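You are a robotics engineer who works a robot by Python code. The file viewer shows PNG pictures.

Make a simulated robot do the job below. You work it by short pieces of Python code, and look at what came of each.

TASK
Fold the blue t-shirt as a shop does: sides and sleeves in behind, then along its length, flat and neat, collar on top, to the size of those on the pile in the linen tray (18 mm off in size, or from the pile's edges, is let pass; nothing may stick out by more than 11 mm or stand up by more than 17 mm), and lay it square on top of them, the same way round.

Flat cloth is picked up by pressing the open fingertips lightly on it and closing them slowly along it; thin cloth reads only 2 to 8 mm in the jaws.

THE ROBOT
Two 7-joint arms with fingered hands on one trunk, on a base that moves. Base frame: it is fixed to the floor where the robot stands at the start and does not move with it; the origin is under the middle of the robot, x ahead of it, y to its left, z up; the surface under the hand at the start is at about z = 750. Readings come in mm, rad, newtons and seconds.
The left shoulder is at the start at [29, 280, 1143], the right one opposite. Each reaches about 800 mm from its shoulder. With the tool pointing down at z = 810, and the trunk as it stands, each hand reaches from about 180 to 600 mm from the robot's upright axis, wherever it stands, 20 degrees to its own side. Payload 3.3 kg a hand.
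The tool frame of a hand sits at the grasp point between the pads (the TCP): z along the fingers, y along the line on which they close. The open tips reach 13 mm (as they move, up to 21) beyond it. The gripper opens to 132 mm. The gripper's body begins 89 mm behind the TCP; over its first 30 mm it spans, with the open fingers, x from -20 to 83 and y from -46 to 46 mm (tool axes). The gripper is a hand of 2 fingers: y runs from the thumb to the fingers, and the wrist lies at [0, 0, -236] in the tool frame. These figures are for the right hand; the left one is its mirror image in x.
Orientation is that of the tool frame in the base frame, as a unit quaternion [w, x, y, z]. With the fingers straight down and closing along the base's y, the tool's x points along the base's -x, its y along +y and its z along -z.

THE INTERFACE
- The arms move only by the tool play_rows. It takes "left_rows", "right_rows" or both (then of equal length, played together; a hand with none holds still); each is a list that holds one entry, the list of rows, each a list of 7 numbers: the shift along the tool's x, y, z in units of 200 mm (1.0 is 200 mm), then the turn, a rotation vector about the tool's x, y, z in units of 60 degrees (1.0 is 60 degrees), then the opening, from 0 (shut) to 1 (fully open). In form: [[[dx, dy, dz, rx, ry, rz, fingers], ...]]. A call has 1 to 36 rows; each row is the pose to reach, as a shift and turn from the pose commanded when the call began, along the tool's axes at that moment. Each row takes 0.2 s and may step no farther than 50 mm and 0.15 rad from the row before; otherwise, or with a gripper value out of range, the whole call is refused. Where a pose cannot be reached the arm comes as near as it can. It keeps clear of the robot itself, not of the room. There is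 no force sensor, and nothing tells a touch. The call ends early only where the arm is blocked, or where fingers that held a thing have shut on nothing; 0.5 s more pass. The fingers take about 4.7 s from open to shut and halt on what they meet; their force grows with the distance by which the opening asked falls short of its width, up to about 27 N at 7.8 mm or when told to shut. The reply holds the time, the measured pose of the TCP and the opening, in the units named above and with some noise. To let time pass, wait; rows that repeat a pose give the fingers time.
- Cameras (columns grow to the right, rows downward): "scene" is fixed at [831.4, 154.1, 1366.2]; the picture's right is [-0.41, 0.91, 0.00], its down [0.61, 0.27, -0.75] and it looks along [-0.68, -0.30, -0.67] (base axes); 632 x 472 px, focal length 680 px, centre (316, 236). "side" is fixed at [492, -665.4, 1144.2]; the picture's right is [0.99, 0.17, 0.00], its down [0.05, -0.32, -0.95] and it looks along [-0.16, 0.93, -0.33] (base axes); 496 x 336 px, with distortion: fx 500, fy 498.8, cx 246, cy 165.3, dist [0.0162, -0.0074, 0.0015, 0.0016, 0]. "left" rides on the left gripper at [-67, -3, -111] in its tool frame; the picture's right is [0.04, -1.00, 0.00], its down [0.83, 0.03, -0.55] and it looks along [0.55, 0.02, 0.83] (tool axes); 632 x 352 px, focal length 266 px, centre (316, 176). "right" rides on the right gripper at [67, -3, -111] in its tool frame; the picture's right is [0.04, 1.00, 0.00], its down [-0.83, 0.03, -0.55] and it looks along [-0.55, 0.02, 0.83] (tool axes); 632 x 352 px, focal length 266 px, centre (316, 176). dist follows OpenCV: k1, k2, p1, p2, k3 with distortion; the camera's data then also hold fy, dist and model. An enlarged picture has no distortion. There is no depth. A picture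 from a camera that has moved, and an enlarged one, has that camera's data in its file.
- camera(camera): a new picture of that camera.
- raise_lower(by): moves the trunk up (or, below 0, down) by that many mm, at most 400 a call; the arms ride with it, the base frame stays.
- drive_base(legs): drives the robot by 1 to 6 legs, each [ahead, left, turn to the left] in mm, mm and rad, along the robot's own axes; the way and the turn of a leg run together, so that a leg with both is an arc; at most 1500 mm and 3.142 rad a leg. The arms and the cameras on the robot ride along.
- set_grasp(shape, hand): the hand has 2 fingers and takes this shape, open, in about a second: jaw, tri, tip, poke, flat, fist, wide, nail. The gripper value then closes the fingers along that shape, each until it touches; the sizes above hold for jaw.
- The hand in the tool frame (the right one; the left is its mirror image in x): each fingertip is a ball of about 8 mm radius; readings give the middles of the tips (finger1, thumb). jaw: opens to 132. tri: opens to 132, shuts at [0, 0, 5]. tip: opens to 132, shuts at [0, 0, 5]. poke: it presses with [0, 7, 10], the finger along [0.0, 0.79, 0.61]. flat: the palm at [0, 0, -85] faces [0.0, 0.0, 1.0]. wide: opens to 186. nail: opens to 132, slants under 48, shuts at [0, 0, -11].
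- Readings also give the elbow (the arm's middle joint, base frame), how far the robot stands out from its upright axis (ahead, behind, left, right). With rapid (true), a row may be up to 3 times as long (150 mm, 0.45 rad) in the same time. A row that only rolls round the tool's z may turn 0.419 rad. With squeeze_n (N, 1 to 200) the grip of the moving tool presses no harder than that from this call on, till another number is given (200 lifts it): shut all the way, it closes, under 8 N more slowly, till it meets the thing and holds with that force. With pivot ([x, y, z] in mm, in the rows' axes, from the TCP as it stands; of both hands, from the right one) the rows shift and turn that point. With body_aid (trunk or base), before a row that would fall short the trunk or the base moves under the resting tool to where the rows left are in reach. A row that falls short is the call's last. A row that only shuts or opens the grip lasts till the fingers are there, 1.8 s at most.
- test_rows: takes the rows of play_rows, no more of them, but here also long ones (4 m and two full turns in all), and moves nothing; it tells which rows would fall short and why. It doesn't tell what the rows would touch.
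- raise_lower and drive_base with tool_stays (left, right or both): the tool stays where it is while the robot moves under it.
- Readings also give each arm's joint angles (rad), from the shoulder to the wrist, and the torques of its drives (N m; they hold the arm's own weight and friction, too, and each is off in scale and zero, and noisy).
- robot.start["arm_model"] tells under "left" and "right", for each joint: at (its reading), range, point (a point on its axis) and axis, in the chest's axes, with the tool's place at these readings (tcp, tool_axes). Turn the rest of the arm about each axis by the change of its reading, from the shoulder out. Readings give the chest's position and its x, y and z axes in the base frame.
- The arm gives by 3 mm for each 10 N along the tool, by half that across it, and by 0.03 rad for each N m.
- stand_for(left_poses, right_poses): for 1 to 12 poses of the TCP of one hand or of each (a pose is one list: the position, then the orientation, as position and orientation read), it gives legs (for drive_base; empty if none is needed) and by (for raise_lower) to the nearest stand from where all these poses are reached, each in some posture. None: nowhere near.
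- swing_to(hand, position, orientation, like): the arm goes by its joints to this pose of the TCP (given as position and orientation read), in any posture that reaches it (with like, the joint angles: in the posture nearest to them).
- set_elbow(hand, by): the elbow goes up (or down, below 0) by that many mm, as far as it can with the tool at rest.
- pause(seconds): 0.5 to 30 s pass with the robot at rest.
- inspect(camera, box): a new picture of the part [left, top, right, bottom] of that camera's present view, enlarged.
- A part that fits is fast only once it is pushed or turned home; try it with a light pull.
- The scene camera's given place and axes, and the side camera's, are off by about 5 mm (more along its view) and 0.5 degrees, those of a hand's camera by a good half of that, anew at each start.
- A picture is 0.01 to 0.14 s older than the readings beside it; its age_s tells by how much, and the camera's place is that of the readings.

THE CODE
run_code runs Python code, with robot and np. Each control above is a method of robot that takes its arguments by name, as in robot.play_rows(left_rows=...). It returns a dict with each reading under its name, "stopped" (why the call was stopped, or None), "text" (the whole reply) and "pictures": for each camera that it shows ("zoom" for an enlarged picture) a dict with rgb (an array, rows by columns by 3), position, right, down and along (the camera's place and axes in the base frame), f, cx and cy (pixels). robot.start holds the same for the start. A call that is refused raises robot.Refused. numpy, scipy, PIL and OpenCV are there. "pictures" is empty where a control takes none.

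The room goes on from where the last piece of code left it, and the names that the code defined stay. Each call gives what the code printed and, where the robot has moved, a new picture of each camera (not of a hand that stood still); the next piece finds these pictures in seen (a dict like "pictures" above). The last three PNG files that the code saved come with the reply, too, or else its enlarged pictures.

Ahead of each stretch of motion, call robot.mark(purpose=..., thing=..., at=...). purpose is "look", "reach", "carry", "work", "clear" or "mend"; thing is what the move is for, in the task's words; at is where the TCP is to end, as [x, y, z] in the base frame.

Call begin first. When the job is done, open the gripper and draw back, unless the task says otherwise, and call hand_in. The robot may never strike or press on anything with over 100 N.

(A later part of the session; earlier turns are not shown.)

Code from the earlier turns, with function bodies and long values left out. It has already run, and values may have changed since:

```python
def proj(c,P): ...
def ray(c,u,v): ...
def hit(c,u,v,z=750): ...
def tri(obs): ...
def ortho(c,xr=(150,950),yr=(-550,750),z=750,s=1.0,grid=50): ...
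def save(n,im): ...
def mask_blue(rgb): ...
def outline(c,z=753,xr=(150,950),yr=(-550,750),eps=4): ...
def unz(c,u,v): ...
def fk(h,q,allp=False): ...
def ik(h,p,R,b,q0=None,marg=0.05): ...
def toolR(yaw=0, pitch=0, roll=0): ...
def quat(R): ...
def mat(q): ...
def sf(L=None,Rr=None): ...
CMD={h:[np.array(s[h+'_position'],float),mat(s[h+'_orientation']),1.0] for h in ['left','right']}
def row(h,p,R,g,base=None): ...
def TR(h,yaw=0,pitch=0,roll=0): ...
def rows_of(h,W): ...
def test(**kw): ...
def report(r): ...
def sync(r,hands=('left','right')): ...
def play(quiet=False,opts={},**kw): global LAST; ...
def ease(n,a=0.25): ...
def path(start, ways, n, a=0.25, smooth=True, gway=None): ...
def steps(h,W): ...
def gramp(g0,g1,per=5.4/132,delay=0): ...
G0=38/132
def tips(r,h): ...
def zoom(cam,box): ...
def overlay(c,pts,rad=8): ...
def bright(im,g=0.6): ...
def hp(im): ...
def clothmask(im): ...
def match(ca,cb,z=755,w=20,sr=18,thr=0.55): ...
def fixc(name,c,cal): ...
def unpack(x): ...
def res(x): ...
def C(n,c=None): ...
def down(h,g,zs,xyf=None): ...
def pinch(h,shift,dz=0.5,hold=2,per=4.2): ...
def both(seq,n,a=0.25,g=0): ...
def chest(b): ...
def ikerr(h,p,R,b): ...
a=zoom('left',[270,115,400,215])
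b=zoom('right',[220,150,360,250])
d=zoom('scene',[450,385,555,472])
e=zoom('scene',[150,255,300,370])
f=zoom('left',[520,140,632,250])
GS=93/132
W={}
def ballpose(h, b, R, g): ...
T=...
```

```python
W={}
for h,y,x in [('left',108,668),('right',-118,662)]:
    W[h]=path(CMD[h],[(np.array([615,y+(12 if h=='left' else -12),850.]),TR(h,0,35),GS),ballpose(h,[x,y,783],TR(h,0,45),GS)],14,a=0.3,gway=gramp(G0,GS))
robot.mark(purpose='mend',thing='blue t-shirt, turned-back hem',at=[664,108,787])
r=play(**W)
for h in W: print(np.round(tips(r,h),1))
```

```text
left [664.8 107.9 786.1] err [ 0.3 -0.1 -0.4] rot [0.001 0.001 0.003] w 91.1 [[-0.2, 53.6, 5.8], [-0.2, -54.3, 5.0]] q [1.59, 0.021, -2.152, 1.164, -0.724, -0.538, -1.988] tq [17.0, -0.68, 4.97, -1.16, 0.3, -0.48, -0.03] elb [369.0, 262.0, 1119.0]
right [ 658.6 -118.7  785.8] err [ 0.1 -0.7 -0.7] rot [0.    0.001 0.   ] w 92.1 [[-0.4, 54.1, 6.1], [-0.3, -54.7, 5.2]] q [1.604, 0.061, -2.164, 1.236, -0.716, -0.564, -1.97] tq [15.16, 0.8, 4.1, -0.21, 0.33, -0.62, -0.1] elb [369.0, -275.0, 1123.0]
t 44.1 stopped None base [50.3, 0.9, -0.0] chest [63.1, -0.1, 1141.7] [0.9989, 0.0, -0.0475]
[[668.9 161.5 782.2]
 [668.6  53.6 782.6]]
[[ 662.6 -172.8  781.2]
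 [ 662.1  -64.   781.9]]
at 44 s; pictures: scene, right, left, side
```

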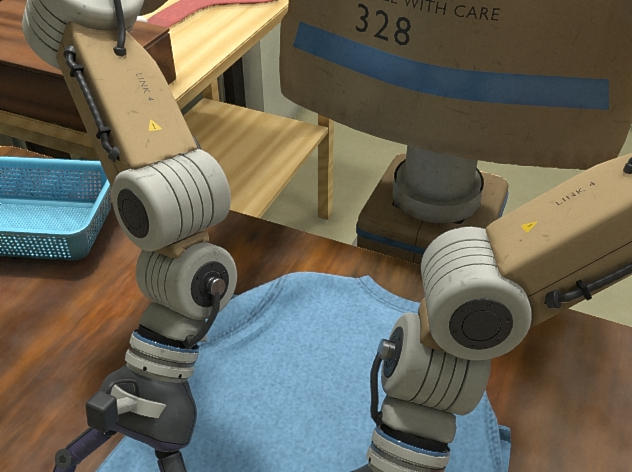

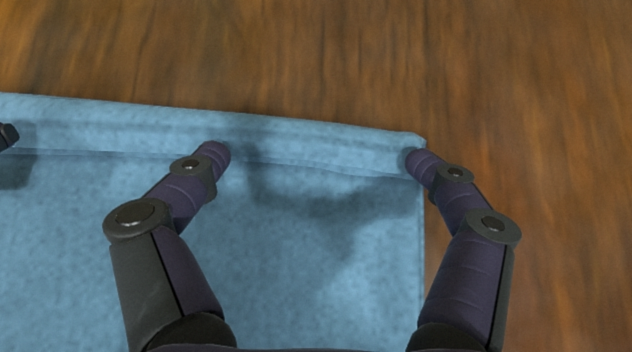

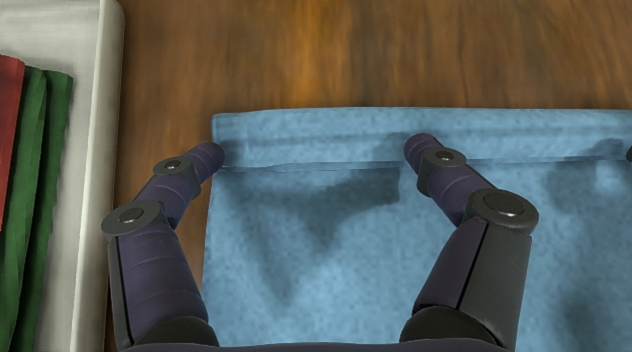

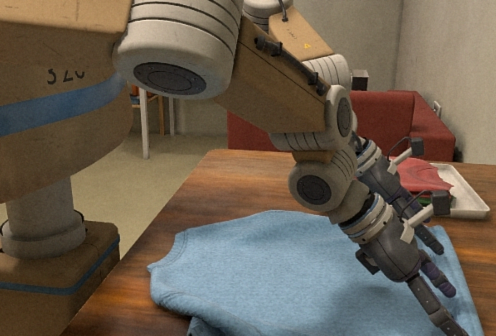

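```python
P6=dict(seen)
cl,cr=C('left'),C('right')
for nm,cc,pts in [('L',cl,[(214,115),(222,168),(300,166),(300,110),(500,160),(500,108),(620,157),(620,110),(205,280)]),('R',cr,[(425,140),(410,179),(300,167),(300,120),(100,153),(100,101),(20,152),(20,93),(424,280)])]:
    print(nm,[tuple(np.round(hit(cc,u,v,761))[:2]) for u,v in pts])
kw=dict(xr=(560,780),yr=(-230,260),z=761,s=2.4)
save('a.png',np.vstack([ortho(cl,**kw),ortho(cr,**kw)]))
```

```text
L [(np.float64(702.0), np.float64(169.0)), (np.float64(668.0), np.float64(163.0)), (np.float64(668.0), np.float64(116.0)), (np.float64(703.0), np.float64(116.0)), (np.float64(667.0), np.float64(-1.0)), (np.float64(700.0), np.float64(-6.0)), (np.float64(667.0), np.float64(-69.0)), (np.float64(695.0), np.float64(-76.0)), (np.float64(605.0), np.float64(170.0))]
R [(np.float64(683.0), np.float64(-185.0)), (np.float64(658.0), np.float64(-175.0)), (np.float64(663.0), np.float64(-108.0)), (np.float64(693.0), np.float64(-107.0)), (np.float64(667.0), np.float64(12.0)), (np.float64(701.0), np.float64(19.0)), (np.float64(666.0), np.float64(59.0)), (np.float64(704.0), np.float64(69.0)), (np.float64(600.0), np.float64(-181.0))]
at 44 s; pictures: a.png
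```

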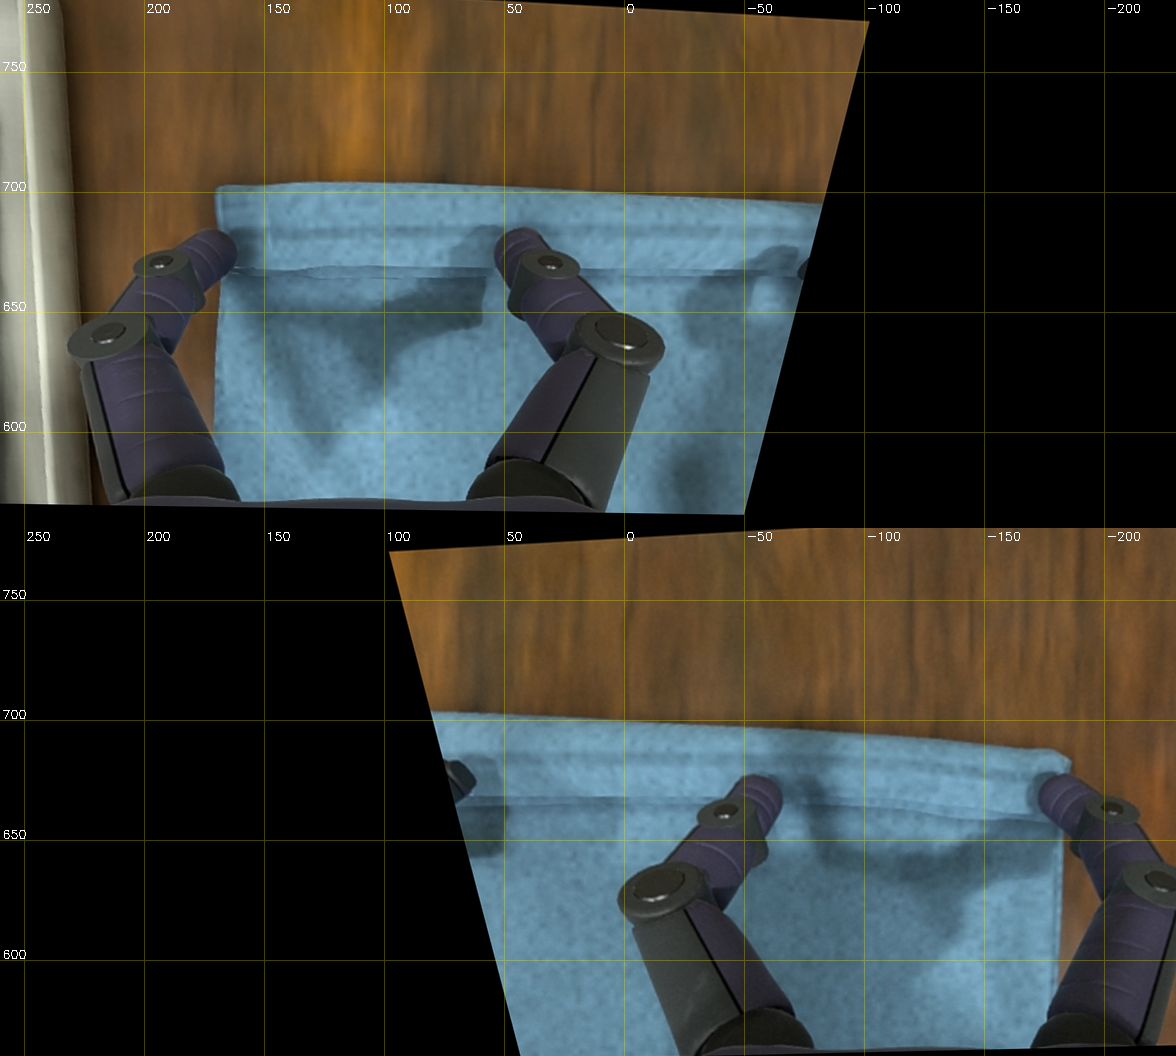

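```python
W={}
for h,y,x,z,Lx in [('left',103,672,764.2,68),('right',-116,666,764.9,58)]:
    w=[ballpose(h,[x-2,y,z+9],TR(h,0,45),GS),ballpose(h,[x-1,y,z+2],TR(h,0,45),GS),ballpose(h,[x,y,z],TR(h,0,45),GS)]
    for f,dz in [(.06,0),(.17,0),(.3,0),(.43,0),(.56,0),(.69,0),(.82,0.5),(.93,3),(1.02,9),(1.06,18),(1.06,28)]:
        w.append(ballpose(h,[x+f*Lx,y,z+dz],TR(h,0,45+6*min(f,1)),GS))
    W[h]=w
print(test(**W))
robot.mark(purpose='mend',thing='blue t-shirt, turned-back hem',at=[740,103,795])
if 'every row' in test(**W): r=play(**W)
```

```text
every row is in reach
left fingertips at the last pose, as now bent (base frame): [[745.0, 157.0, 791.0], [745.0, 48.0, 792.0]]
right fingertips at the last pose, as now bent (base frame): [[728.0, -170.0, 791.0], [728.0, -61.0, 792.0]]
left [740.3 103.2 794.9] err [ 0.1  0.2 -0.4] rot [ 0.003 -0.001 -0.001] w 91.1 [[-0.2, 53.6, 5.8], [-0.2, -54.3, 5.0]] q [1.442, -0.119, -2.114, 0.627, -0.529, -0.391, -2.306] tq [18.15, -0.8, 3.62, -1.67, 0.55, -0.42, -0.07] elb [357.0, 221.0, 1079.1]
right [ 723.3 -115.8  794.7] err [-0.3  0.2 -1.3] rot [-0.001  0.001 -0.003] w 93.2 [[0.5, 54.5, 5.7], [-0.3, -54.7, 5.2]] q [1.513, -0.033, -2.173, 0.866, -0.552, -0.471, -2.176] tq [16.09, -0.19, 3.56, -1.11, 0.52, -0.51, -0.1] elb [365.0, -247.0, 1097.0]
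t 48.1 stopped None base [50.3, 0.9, -0.0] chest [63.3, -0.2, 1141.8] [0.9989, 0.0, -0.0476]
at 48 s; pictures: scene, right, left, side
```

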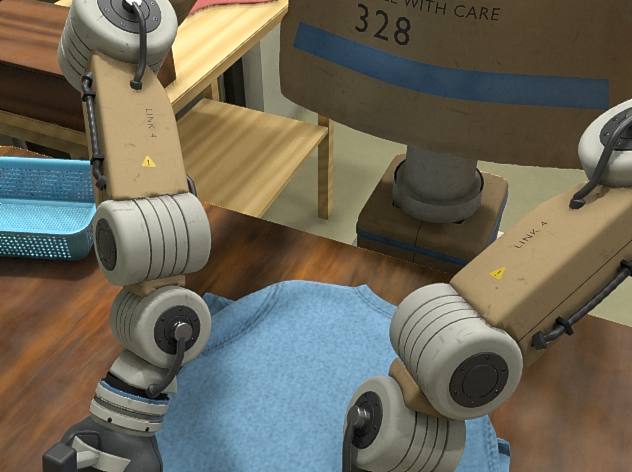

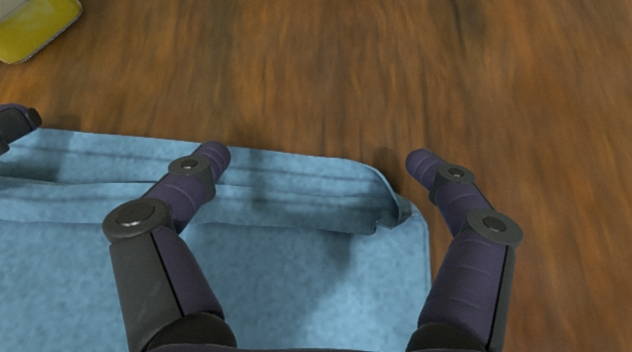

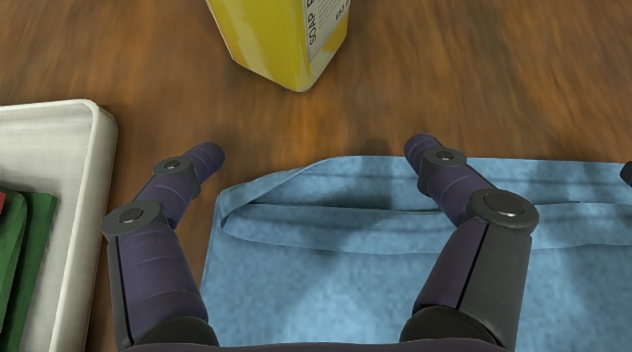

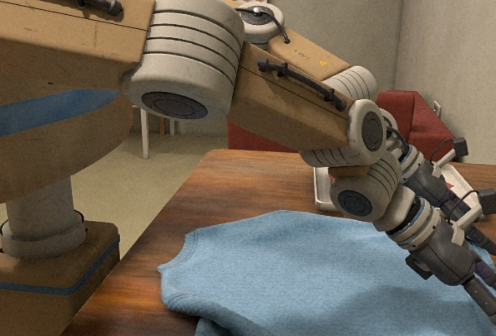

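```python
P7=dict(seen)
cl,cr=C('left'),C('right')
kw=dict(xr=(610,780),yr=(-230,260),z=759,s=2.4)
save('a.png',np.vstack([ortho(cl,**kw),ortho(cr,**kw)]))
a=zoom('left',[180,140,400,262]);b=zoom('right',[250,140,450,252])
save('b.png',np.vstack([bright(a['rgb'],.8),bright(b['rgb'],.8)]))
print(np.round(hit(C('scene'),366,285,755)))
```

```text
[254. -32. 755.]
at 48 s; pictures: a.png, b.png
```

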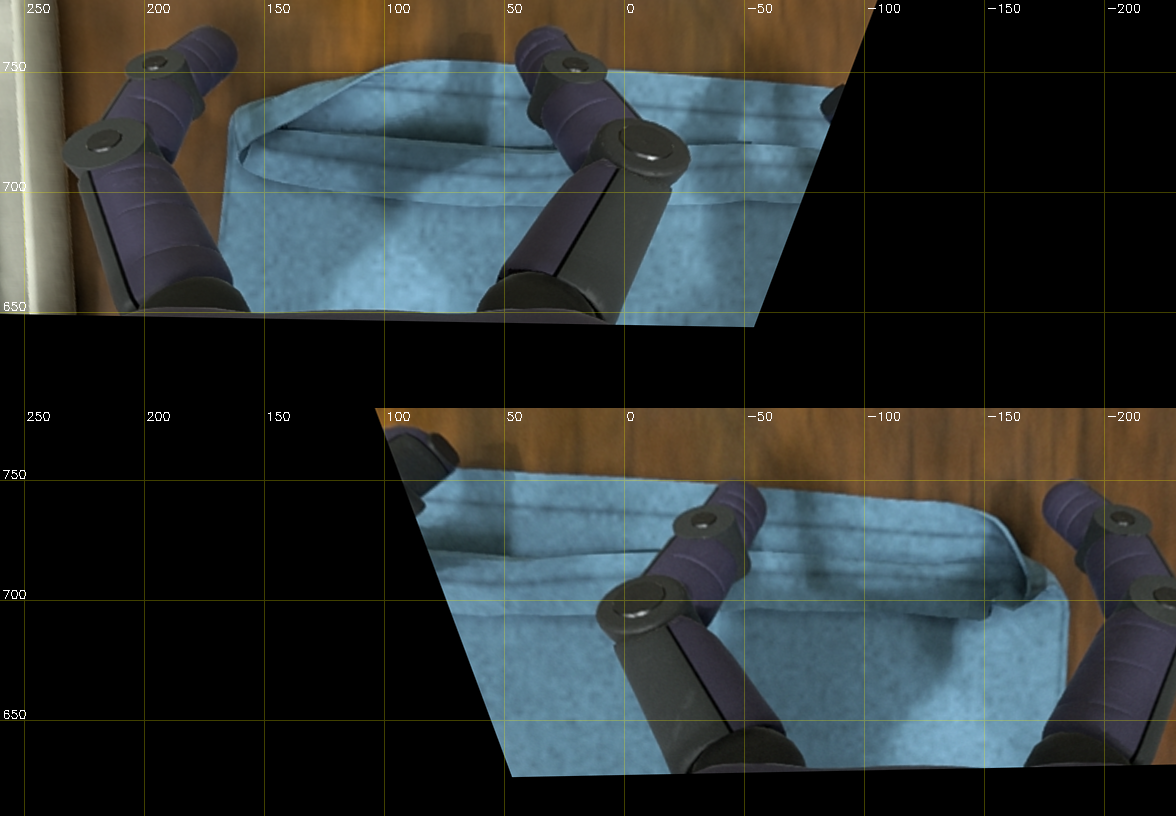

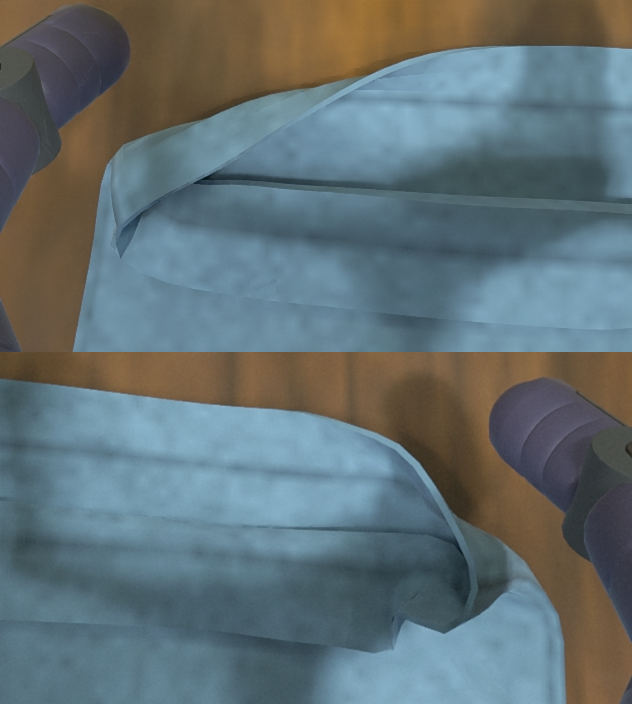

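```python
W={}
for h,y,x,z,Lx,yw in [('left',98,694,763.7,63,-4),('right',-106,688,764.6,60,0)]:
    w=path(CMD[h],[ballpose(h,[x+8,y,z+22],TR(h,yw,50),GS),ballpose(h,[x-3,y,z+3],TR(h,yw,50),GS)],6,a=0.3)+[ballpose(h,[x-2,y,z],TR(h,yw,50),GS)]
    for f,dz in [(.04,0),(.14,0),(.26,0),(.38,0),(.5,0),(.62,0),(.74,0),(.86,0),(.96,1),(1.0,7),(1.0,17),(.98,28)]:
        w.append(ballpose(h,[x+f*Lx,y+(4 if h=='left' else -6)*f,z+dz],TR(h,yw,50+7*min(f,1)),GS))
    W[h]=w
tt=test(**W);print(tt)
robot.mark(purpose='mend',thing='blue t-shirt, turned-back hem',at=[752,102,795])
if 'every row' in tt: r=play(**W)
```

```text
every row is in reach
left fingertips at the last pose, as now bent (base frame): [[761.0, 156.0, 791.0], [752.0, 47.0, 791.0]]
right fingertips at the last pose, as now bent (base frame): [[747.0, -166.0, 792.0], [747.0, -57.0, 792.0]]
left [752.1 102.8 793.7] err [ 0.5  0.6 -0.7] rot [-0.002 -0.003  0.003] w 91.1 [[-0.2, 53.6, 5.8], [-0.2, -54.3, 5.0]] q [1.4, -0.063, -2.14, 0.67, -0.333, -0.449, -2.407] tq [18.74, -1.04, 4.49, -2.11, 0.68, -0.32, -0.14] elb [357.0, 238.0, 1066.0]
right [ 743.2 -111.8  793.7] err [ 0.6  0.1 -1.6] rot [-0.001  0.004  0.002] w 93.2 [[0.5, 54.5, 5.7], [-0.3, -54.7, 5.2]] q [1.433, -0.065, -2.171, 0.738, -0.415, -0.515, -2.283] tq [16.3, -0.86, 3.22, -1.4, 0.63, -0.43, -0.13] elb [359.0, -238.0, 1074.0]
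t 52.3 stopped None base [50.3, 0.9, -0.0] chest [63.3, 0.0, 1141.8] [0.9989, 0.0, -0.0475]
at 52 s; pictures: scene, right, left, side
```

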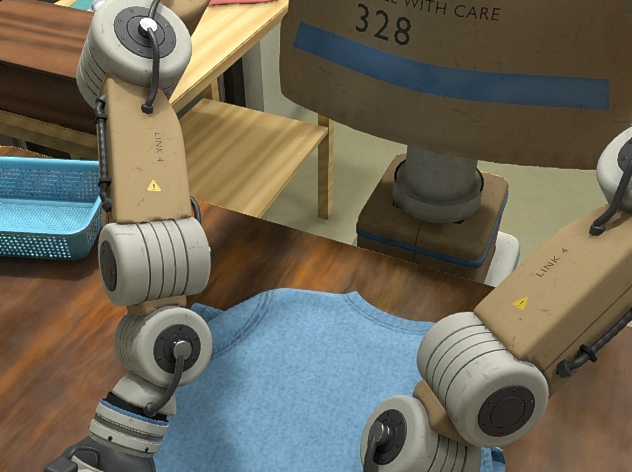

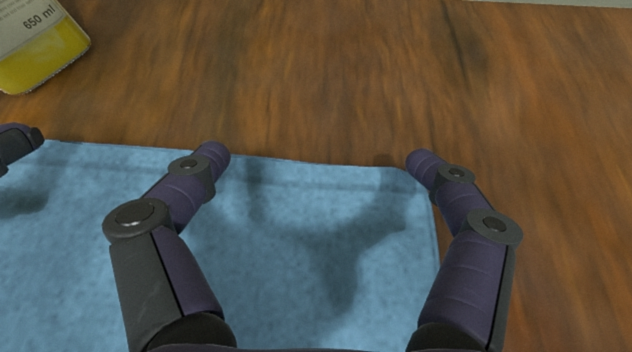

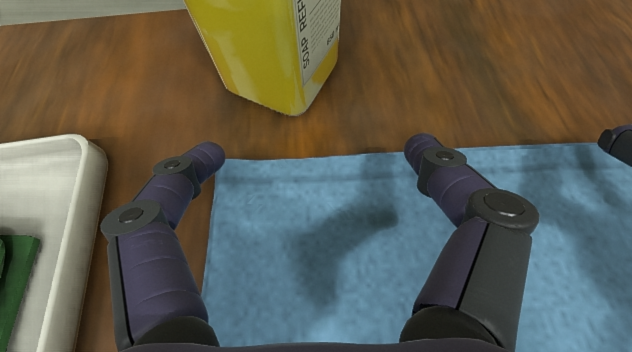

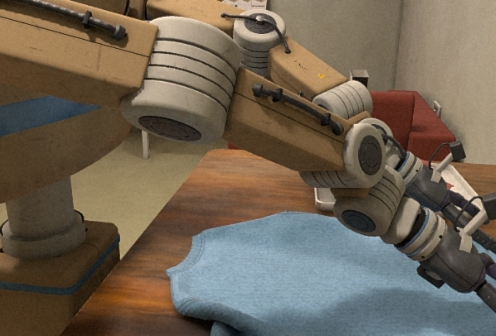

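```python
P8=dict(seen)
print('hem corners',np.round(hit(C('left'),216,159,754)),np.round(hit(C('right'),428,172,754)))
W={}
for h,x,y,yw in [('left',425,180,90),('right',372,-205,-90)]:
    W[h]=path(CMD[h],[(np.array([640,y*0.8,870.]),TR(h,yw*0.15,35),0),(np.array([x+60,y,880.]),TR(h,yw*.7,8),0),(np.array([x,y,835.]),TR(h,yw,0),0)],21,a=0.2,gway=gramp(GS,0))
tt=test(**W);print(steps('left',W['left']),steps('right',W['right']),tt)
robot.mark(purpose='mend',thing='blue t-shirt, tucked sleeves',at=[425,180,835])
if 'every row' in tt: r=play(**W)
```

```text
hem corners [779. 167. 754.] [ 760. -187.  754.]
[33.734  0.116] [34.394  0.114] every row is in reach
left fingertips at the last pose, as now bent (base frame): [[372.0, 180.0, 828.0], [481.0, 180.0, 829.0]]
right fingertips at the last pose, as now bent (base frame): [[318.0, -206.0, 829.0], [427.0, -206.0, 829.0]]
left [425.2 179.9 834.2] err [ 0.2 -0.1 -0.8] rot [ 0.004 -0.001 -0.003] w 0.0 [[-0.3, 5.9, 4.6], [-0.4, -7.8, 5.7]] q [1.887, 0.358, -1.974, 1.854, -1.215, 0.155, -0.101] tq [14.68, 0.11, 6.8, -0.14, -0.18, -0.05, -0.13] elb [352.0, 358.0, 1207.0]
right [ 372.  -205.8  833.9] err [ 0.  -0.8 -1.1] rot [-0.003  0.006  0.003] w 0.0 [[-0.5, 6.0, 4.9], [0.3, -6.5, 4.5]] q [1.936, 0.471, -2.011, 2.147, -1.178, 0.089, 0.054] tq [11.74, -0.06, 4.69, 0.58, -0.22, -0.07, -0.08] elb [338.0, -390.0, 1216.0]
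t 57.6 stopped None base [50.3, 0.9, -0.0] chest [62.2, -0.3, 1141.7] [0.9989, 0.0, -0.0466]
at 58 s; pictures: scene, right, left, side
```

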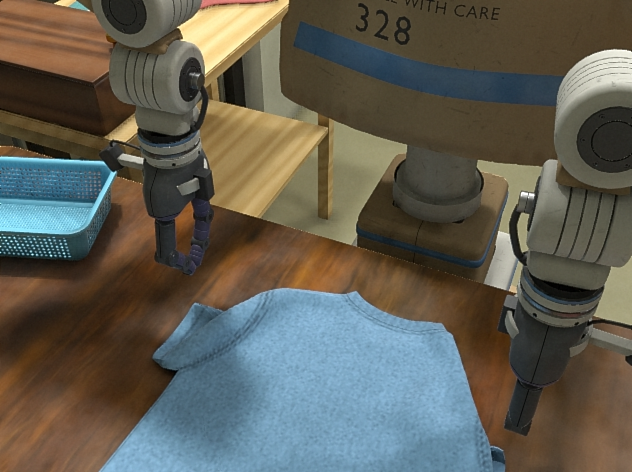

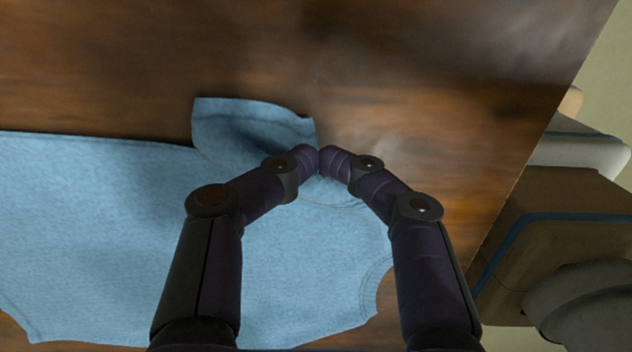

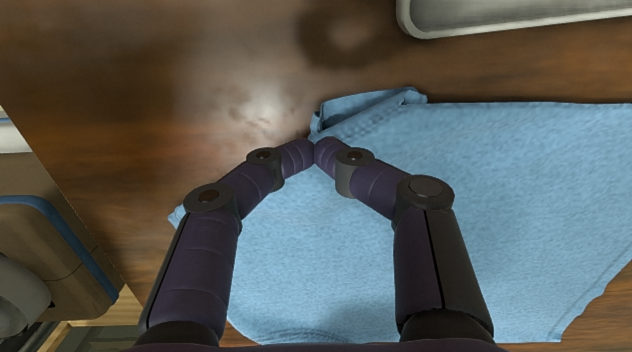

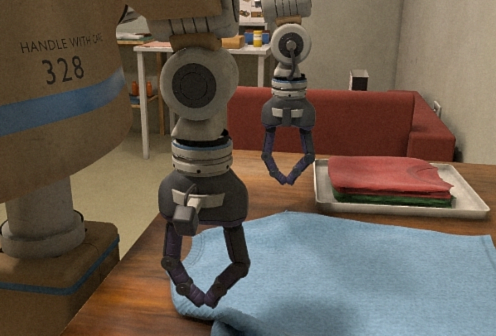

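```python
P9=dict(seen)
a=zoom('left',[290,70,440,154]);b=zoom('right',[180,85,340,174]);d=zoom('scene',[450,410,555,472]);e=zoom('scene',[140,280,260,380])
A,B,D,E=C('left',a),C('right',b),C('scene',d),C('scene',e)
save('a.png',np.vstack([bright(a['rgb'],.8),bright(b['rgb'],.8)]));save('b.png',np.vstack([bright(d['rgb'],.8),bright(e['rgb'],.8)]))
save('c.png',np.hstack([ortho(A,xr=(390,540),yr=(110,230),z=755,s=4,grid=20),ortho(B,xr=(330,480),yr=(-240,-120),z=755,s=4,grid=20)]))
```

```text
at 58 s; pictures: a.png, b.png, c.png
```

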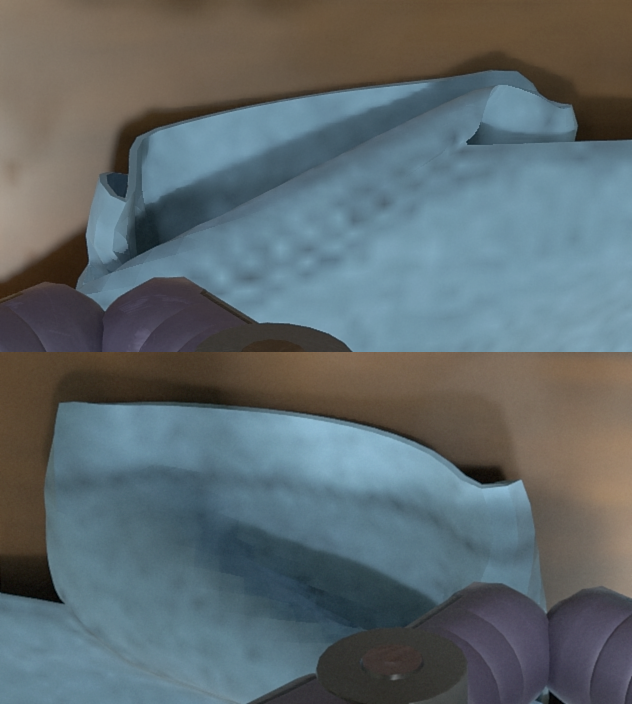

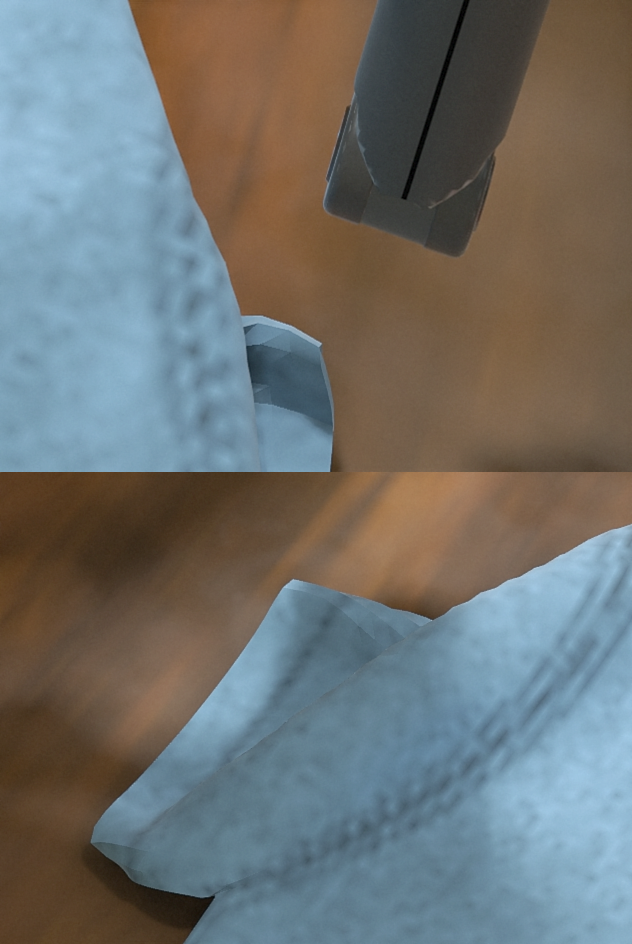

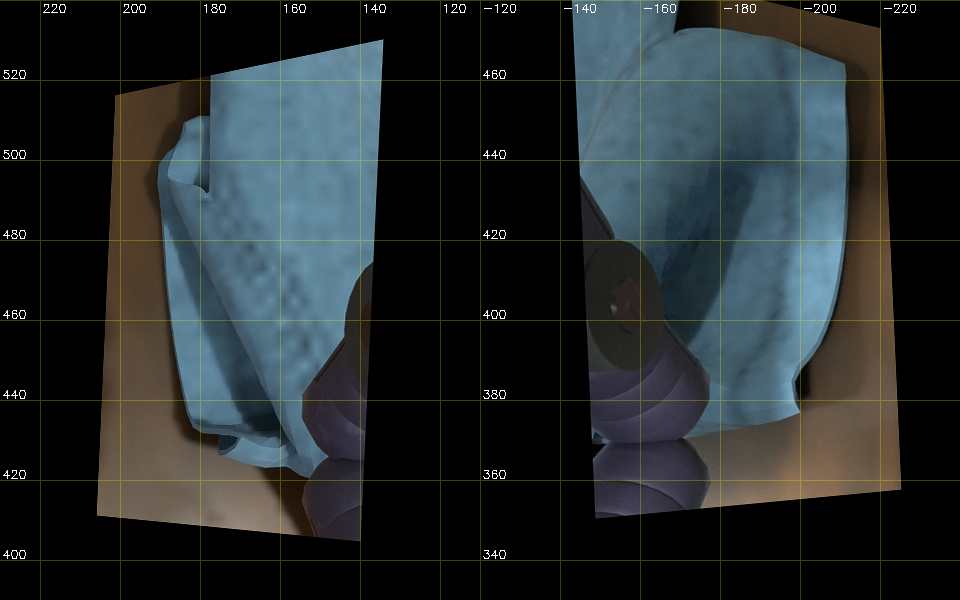

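```python
print('collar',np.round(hit(C('scene'),355,291,755)),np.round(hit(C('scene'),443,324,755)))
W={}
for h,p0,p1,y0,y1,zb in [('left',(447,181),(435,279),90,68,760.6),('right',(392,-195),(391,-254),-90,-70,760.8)]:
    R0=TR(h,y0,-15);out=np.sign(p0[1])
    w=path(CMD[h],[ballpose(h,[p0[0],p0[1]+5*out,785],R0,0),ballpose(h,[*p0,zb+4],R0,0)],8,a=0.3)+[ballpose(h,[*p0,zb],R0,0)]*2
    for f in ease(14,0.25):
        w.append(ballpose(h,[p0[0]+(p1[0]-p0[0])*f,p0[1]+(p1[1]-p0[1])*f,zb],TR(h,y0+(y1-y0)*f,-15),0))
    W[h]=w
tt=test(**W);print(steps('left',W['left']),tt)
robot.mark(purpose='mend',thing='blue t-shirt, tucked sleeves',at=[435,279,765])
if 'every row' in tt: r=play(**W)
```

```text
collar [269. -41. 755.] [277.  75. 755.]
[13.763  0.058] every row is in reach
left fingertips at the last pose, as now bent (base frame): [[430.0, 282.0, 760.0], [443.0, 276.0, 760.0]]
right fingertips at the last pose, as now bent (base frame): [[386.0, -257.0, 760.0], [398.0, -253.0, 761.0]]
left [436.3 280.9 764.4] err [ 0.8  0.7 -1. ] rot [-0.001  0.002  0.002] w 0.0 [[0.0, 3.8, 3.4], [0.0, -5.6, 4.1]] q [1.73, 0.73, -2.14, 1.63, -0.942, 0.286, -1.04] tq [13.86, -1.1, 6.18, -0.27, 0.08, 0.14, -0.11] elb [310.0, 457.0, 1157.0]
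right [ 391.3 -255.6  765.6] err [-0.1 -0.4 -0. ] rot [ 0.001  0.002 -0.001] w 0.0 [[-0.1, 4.6, 4.8], [-0.3, -4.5, 4.2]] q [1.745, 0.78, -2.145, 1.887, -0.909, 0.143, -0.845] tq [11.72, -0.41, 4.37, 1.13, -0.28, -0.03, -0.07] elb [301.0, -468.0, 1160.0]
t 62.9 stopped None base [50.3, 0.9, -0.0] chest [61.8, 0.2, 1144.9] [0.999, 0.0, -0.0453]
at 63 s; pictures: scene, right, left, side
```

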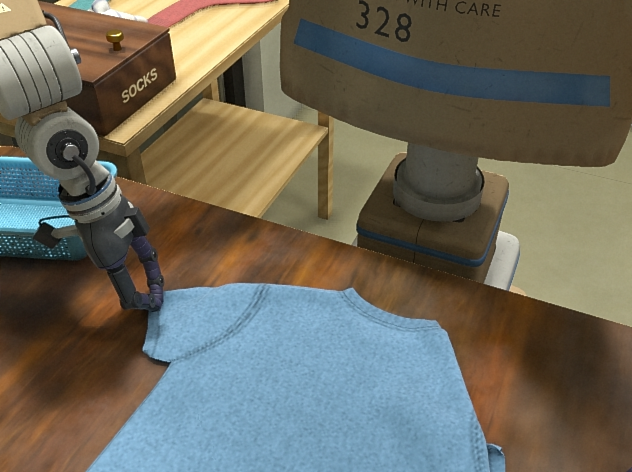

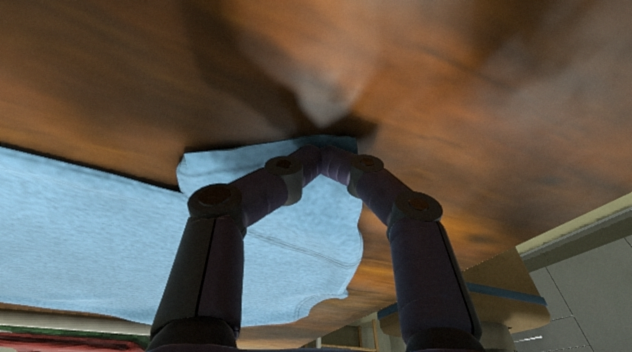

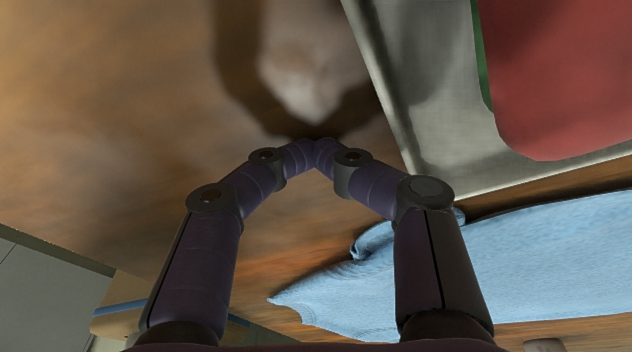

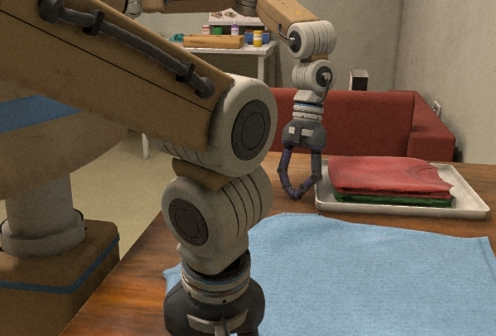

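```python
W={'left':path(CMD['left'],[ballpose('left',[437,268,790],TR('left',72,-13),0),ballpose('left',[446,198,810],TR('left',85,-15),0)],8,a=0.3)}
robot.mark(purpose='mend',thing='blue t-shirt, tucked left sleeve',at=[446,200,815])
r=play(**W)
a=zoom('left',[220,60,460,194]);d=zoom('scene',[450,410,555,472])
save('a.png',bright(a['rgb'],.8));save('b.png',bright(d['rgb'],.8))
```

```text
left [446.9 199.2 813.6] err [ 0.8 -0.1 -1.2] rot [ 0.002 -0.002  0.   ] w 7.8 [[0.5, 6.0, 3.9], [0.1, -8.9, 2.8]] q [1.803, 0.62, -2.002, 1.782, -0.993, 0.204, -0.48] tq [14.2, -0.23, 6.81, -0.76, 0.27, 0.05, -0.17] elb [327.0, 428.0, 1177.0]
right [ 391.3 -255.7  765.6] err [-0.1 -0.5 -0. ] rot [ 0.001  0.002 -0.001] w 0.0 [[-0.1, 4.6, 4.8], [-0.3, -4.5, 4.2]] q [1.758, 0.784, -2.142, 1.897, -0.916, 0.147, -0.838] tq [11.07, 0.07, 4.36, 0.78, -0.18, 0.05, -0.11] elb [301.0, -469.0, 1158.0]
t 65.1 stopped None base [50.3, 0.9, -0.0] chest [62.1, -0.2, 1141.1] [0.9989, 0.0, -0.0467]
at 65 s; pictures: scene, left, side, a.png, b.png
```

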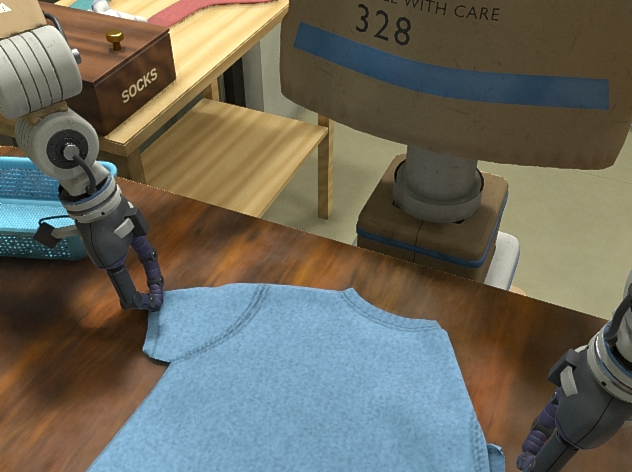

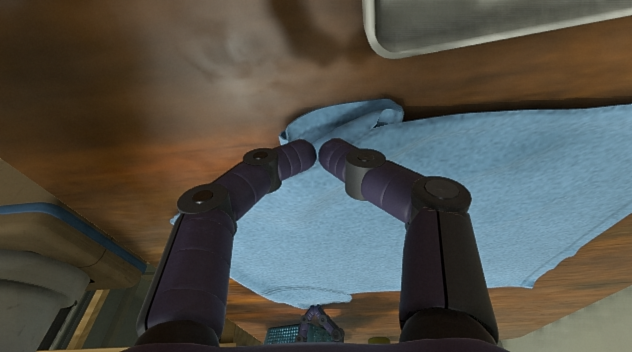

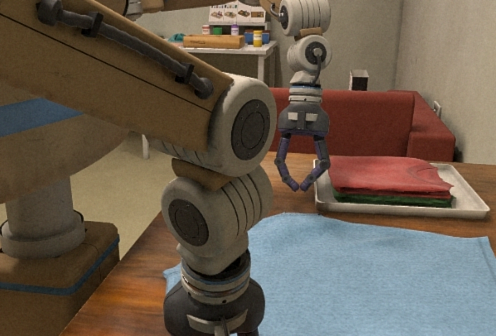

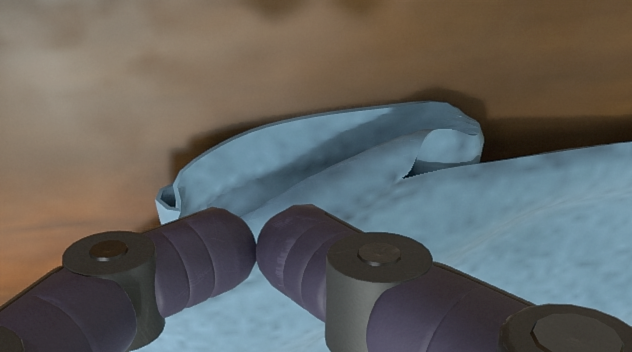

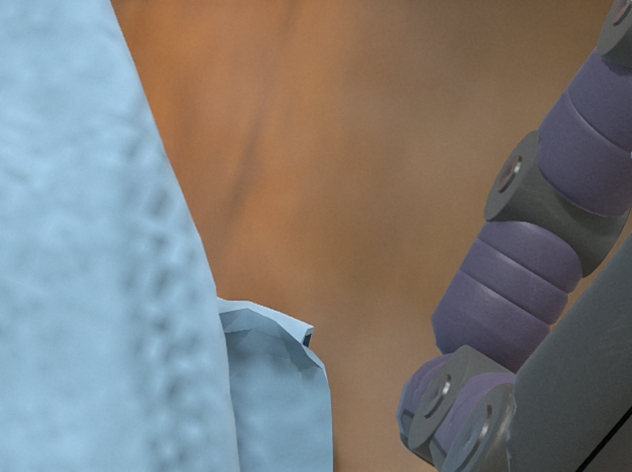

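```python
A,D=C('left',a),C('scene',d)
print('corner',tri([(A,157,201),(D,312,327)]),'upper edge start',tri([(A,176,184),(D,305,345)]))
for z in (752,756,762):
    print(z,[tuple(np.round(hit(A,u,v,z)[:2])) for u,v in [(176,184),(200,158),(250,130),(320,112),(420,101)]],[tuple(np.round(hit(D,u,v,z)[:2])) for u,v in [(305,345),(327,372),(331,420),(331,468)]])
for z in (765,772,778): print('body fold',z,[tuple(np.round(hit(D,u,v,z)[:2])) for u,v in [(217,298),(228,350),(237,468)]],[tuple(np.round(hit(A,u,v,z)[:2])) for u,v in [(290,195),(360,160),(430,130)]])
```

```text
corner (array([421.73868122, 175.43604558, 765.76171978]), [np.float64(0.6), np.float64(0.6)]) upper edge start (array([425.38645583, 176.0520258 , 762.37023845]), [np.float64(2.5), np.float64(2.5)])
752 [(np.float64(425.0), np.float64(170.0)), (np.float64(434.0), np.float64(178.0)), (np.float64(448.0), np.float64(185.0)), (np.float64(467.0), np.float64(188.0)), (np.float64(492.0), np.float64(188.0))] [(np.float64(416.0), np.float64(175.0)), (np.float64(419.0), np.float64(180.0)), (np.float64(428.0), np.float64(182.0)), (np.float64(436.0), np.float64(184.0))]
756 [(np.float64(426.0), np.float64(173.0)), (np.float64(434.0), np.float64(181.0)), (np.float64(449.0), np.float64(188.0)), (np.float64(467.0), np.float64(191.0)), (np.float64(492.0), np.float64(190.0))] [(np.float64(418.0), np.float64(175.0)), (np.float64(422.0), np.float64(180.0)), (np.float64(430.0), np.float64(182.0)), (np.float64(439.0), np.float64(184.0))]
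762 [(np.float64(428.0), np.float64(178.0)), (np.float64(435.0), np.float64(185.0)), (np.float64(449.0), np.float64(192.0)), (np.float64(466.0), np.float64(195.0)), (np.float64(490.0), np.float64(194.0))] [(np.float64(422.0), np.float64(175.0)), (np.float64(426.0), np.float64(179.0)), (np.float64(434.0), np.float64(182.0)), (np.float64(443.0), np.float64(184.0))]
body fold 765 [(np.float64(422.0), np.float64(160.0)), (np.float64(430.0), np.float64(164.0)), (np.float64(451.0), np.float64(170.0))] [(np.float64(457.0), np.float64(172.0)), (np.float64(476.0), np.float64(181.0)), (np.float64(493.0), np.float64(188.0))]
body fold 772 [(np.float64(426.0), np.float64(160.0)), (np.float64(435.0), np.float64(163.0)), (np.float64(455.0), np.float64(170.0))] [(np.float64(457.0), np.float64(178.0)), (np.float64(475.0), np.float64(187.0)), (np.float64(491.0), np.float64(193.0))]
body fold 778 [(np.float64(430.0), np.float64(160.0)), (np.float64(439.0), np.float64(163.0)), (np.float64(459.0), np.float64(170.0))] [(np.float64(457.0), np.float64(183.0)), (np.float64(474.0), np.float64(191.0)), (np.float64(490.0), np.float64(197.0))]
at 65 s; pictures: none, as the robot has not moved
```

```python
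h='left';p0=(447,173.5);p1=(434,272);zb=760.0
R0=TR(h,95,-27)
w=path(CMD[h],[ballpose(h,[p0[0],p0[1]+9,778],R0,0),ballpose(h,[p0[0],p0[1]+1.5,zb+4],R0,0)],7,a=0.3)+[ballpose(h,[*p0,zb],R0,0)]*2
for f in ease(16,0.35):
    w.append(ballpose(h,[p0[0]+(p1[0]-p0[0])*f,p0[1]+(p1[1]-p0[1])*f,zb],TR(h,95-20*f,-27+7*f),0))
tt=test(left=w);print(steps('left',w),tt)
robot.mark(purpose='mend',thing='blue t-shirt, tucked left sleeve',at=[434,272,765])
if 'every row' in tt: r=play(left=w)
```

```text
[13.063  0.065] every row is in reach
left fingertips at the last pose, as now bent (base frame): [[432.0, 274.0, 762.0], [443.0, 271.0, 763.0]]
left [435.1 273.9 764.5] err [ 0.7  0.2 -0.2] rot [-0.005 -0.     0.003] w 0.0 [[0.0, 3.7, 5.2], [0.1, -6.4, 4.7]] q [1.719, 0.792, -2.133, 1.641, -0.874, 0.332, -0.953] tq [13.48, 0.29, 5.57, -0.44, -0.2, 0.05, -0.14] elb [300.0, 471.0, 1150.0]
right [ 391.2 -255.6  765.6] err [-0.2 -0.4 -0. ] rot [ 0.001  0.002 -0.001] w 0.0 [[-0.1, 4.6, 4.8], [-0.3, -4.5, 4.2]] q [1.756, 0.784, -2.143, 1.895, -0.916, 0.147, -0.838] tq [11.17, -0.33, 4.52, 0.82, -0.06, 0.05, -0.12] elb [301.0, -469.0, 1158.0]
t 72.9 stopped None base [50.3, 0.9, -0.0] chest [61.8, 0.0, 1141.3] [0.9989, 0.0, -0.0465]
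at 73 s; pictures: scene, left, side
```

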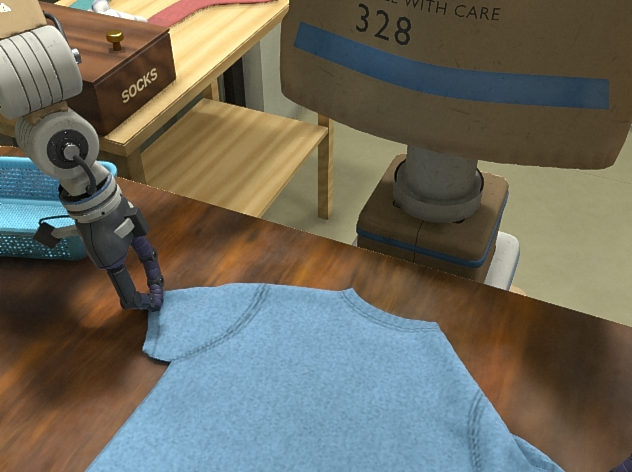

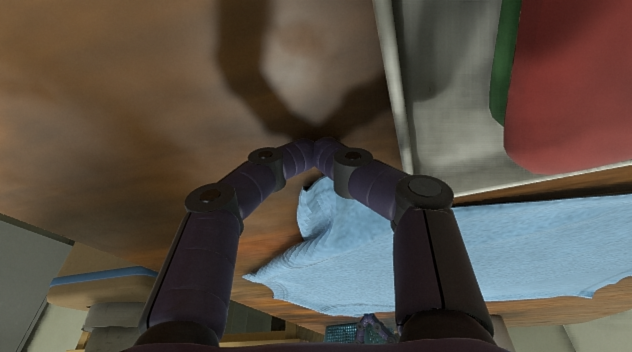

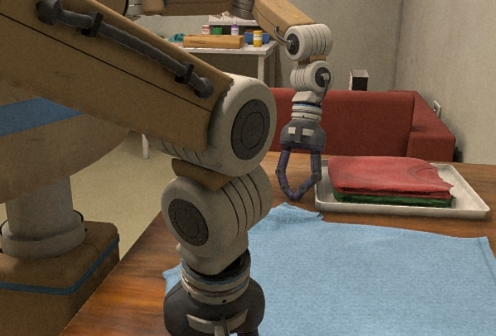

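```python
a=zoom('left',[235,140,435,320]);d=zoom('side',[230,180,350,260]);e=zoom('scene',[420,330,600,472])
A,D,E=C('left',a),C('side',d),C('scene',e)
save('a.png',bright(a['rgb'],.8));save('b.png',np.vstack([np.pad(bright(d['rgb'],.8),((0,0),(0,136),(0,0))),bright(e['rgb'],.8)]))
kw=dict(xr=(250,560),yr=(50,330),z=755,s=1.5)
save('c.png',np.hstack([ortho(C('left'),**kw),ortho(D,**kw),ortho(C('scene'),**kw)]))
```

```text
at 73 s; pictures: a.png, b.png, c.png
```

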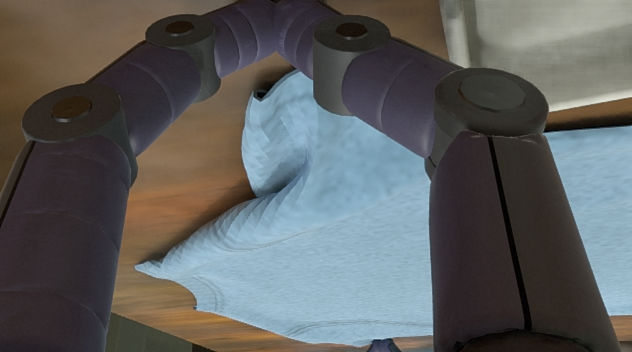

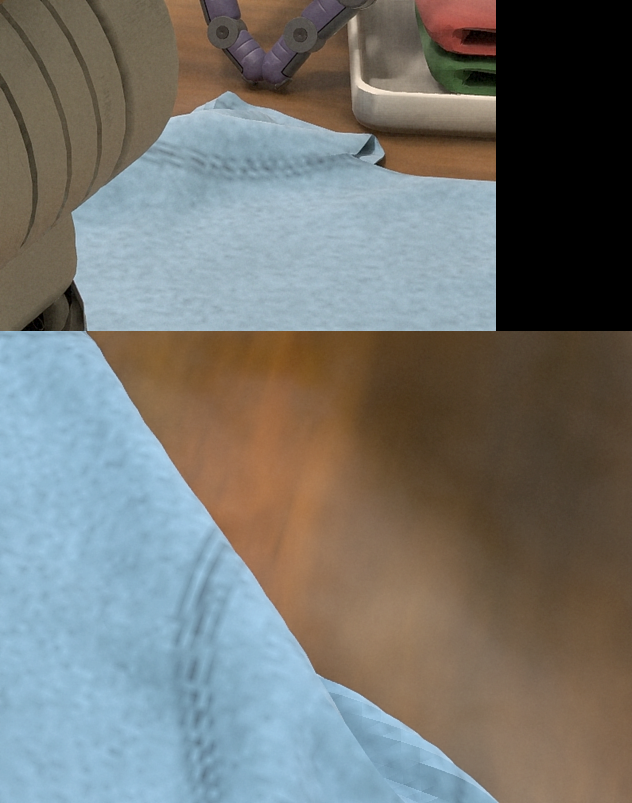

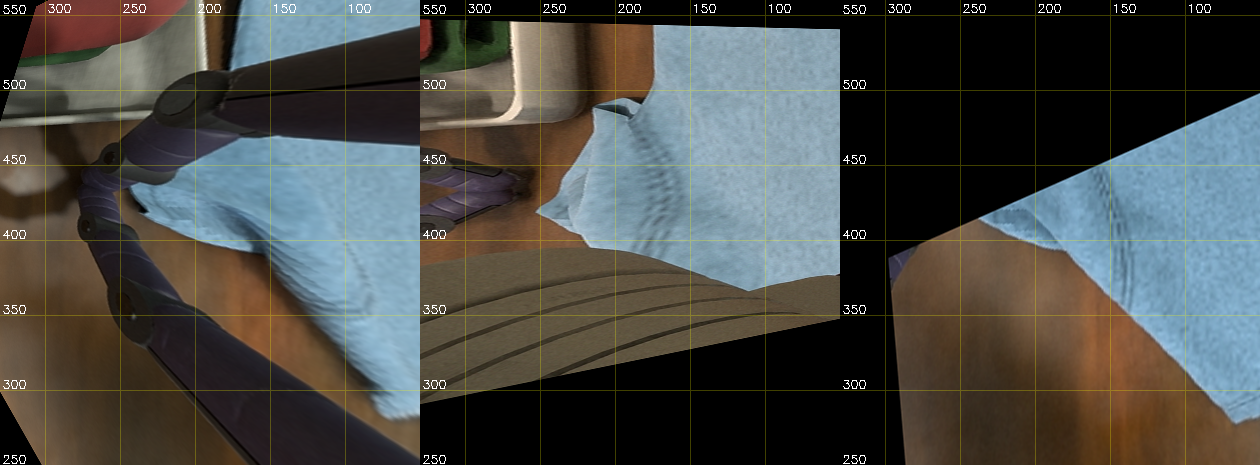

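```python
h='left'
w=path(CMD[h],[ballpose(h,[432,255,790],TR(h,73,-12),G0),ballpose(h,[428,228,815],TR(h,70,0),G0)],9,a=0.3,gway=gramp(0,G0,delay=1))
robot.mark(purpose='mend',thing='blue t-shirt, tucked left shoulder',at=[428,228,820])
r=play(left=w)
a=zoom('left',[190,60,450,205]);A=C('left',a)
save('a.png',bright(a['rgb'],.8))
save('c.png',ortho(A,xr=(340,520),yr=(120,280),z=757,s=4,grid=20))
```

```text
left [428.3 227.6 818.7] err [ 0.3 -0.4 -1.3] rot [-0.     0.    -0.004] w 36.7 [[-0.3, 26.2, 3.8], [0.0, -27.0, 4.8]] q [1.901, 0.482, -2.087, 1.88, -1.133, 0.127, -0.562] tq [14.99, -0.88, 5.94, -1.5, -0.21, 0.1, -0.16] elb [340.0, 394.0, 1207.0]
right [ 391.3 -255.8  765.5] err [-0.1 -0.6 -0.1] rot [ 0.001  0.002 -0.001] w 0.0 [[-0.1, 4.6, 4.8], [-0.3, -4.5, 4.2]] q [1.751, 0.78, -2.145, 1.892, -0.913, 0.143, -0.841] tq [11.06, 0.35, 4.24, 0.75, -0.18, -0.03, -0.11] elb [301.0, -468.0, 1159.0]
t 75.1 stopped None base [50.3, 0.9, -0.0] chest [61.8, -0.4, 1143.5] [0.999, 0.0, -0.0458]
at 75 s; pictures: scene, left, side, a.png, c.png
```

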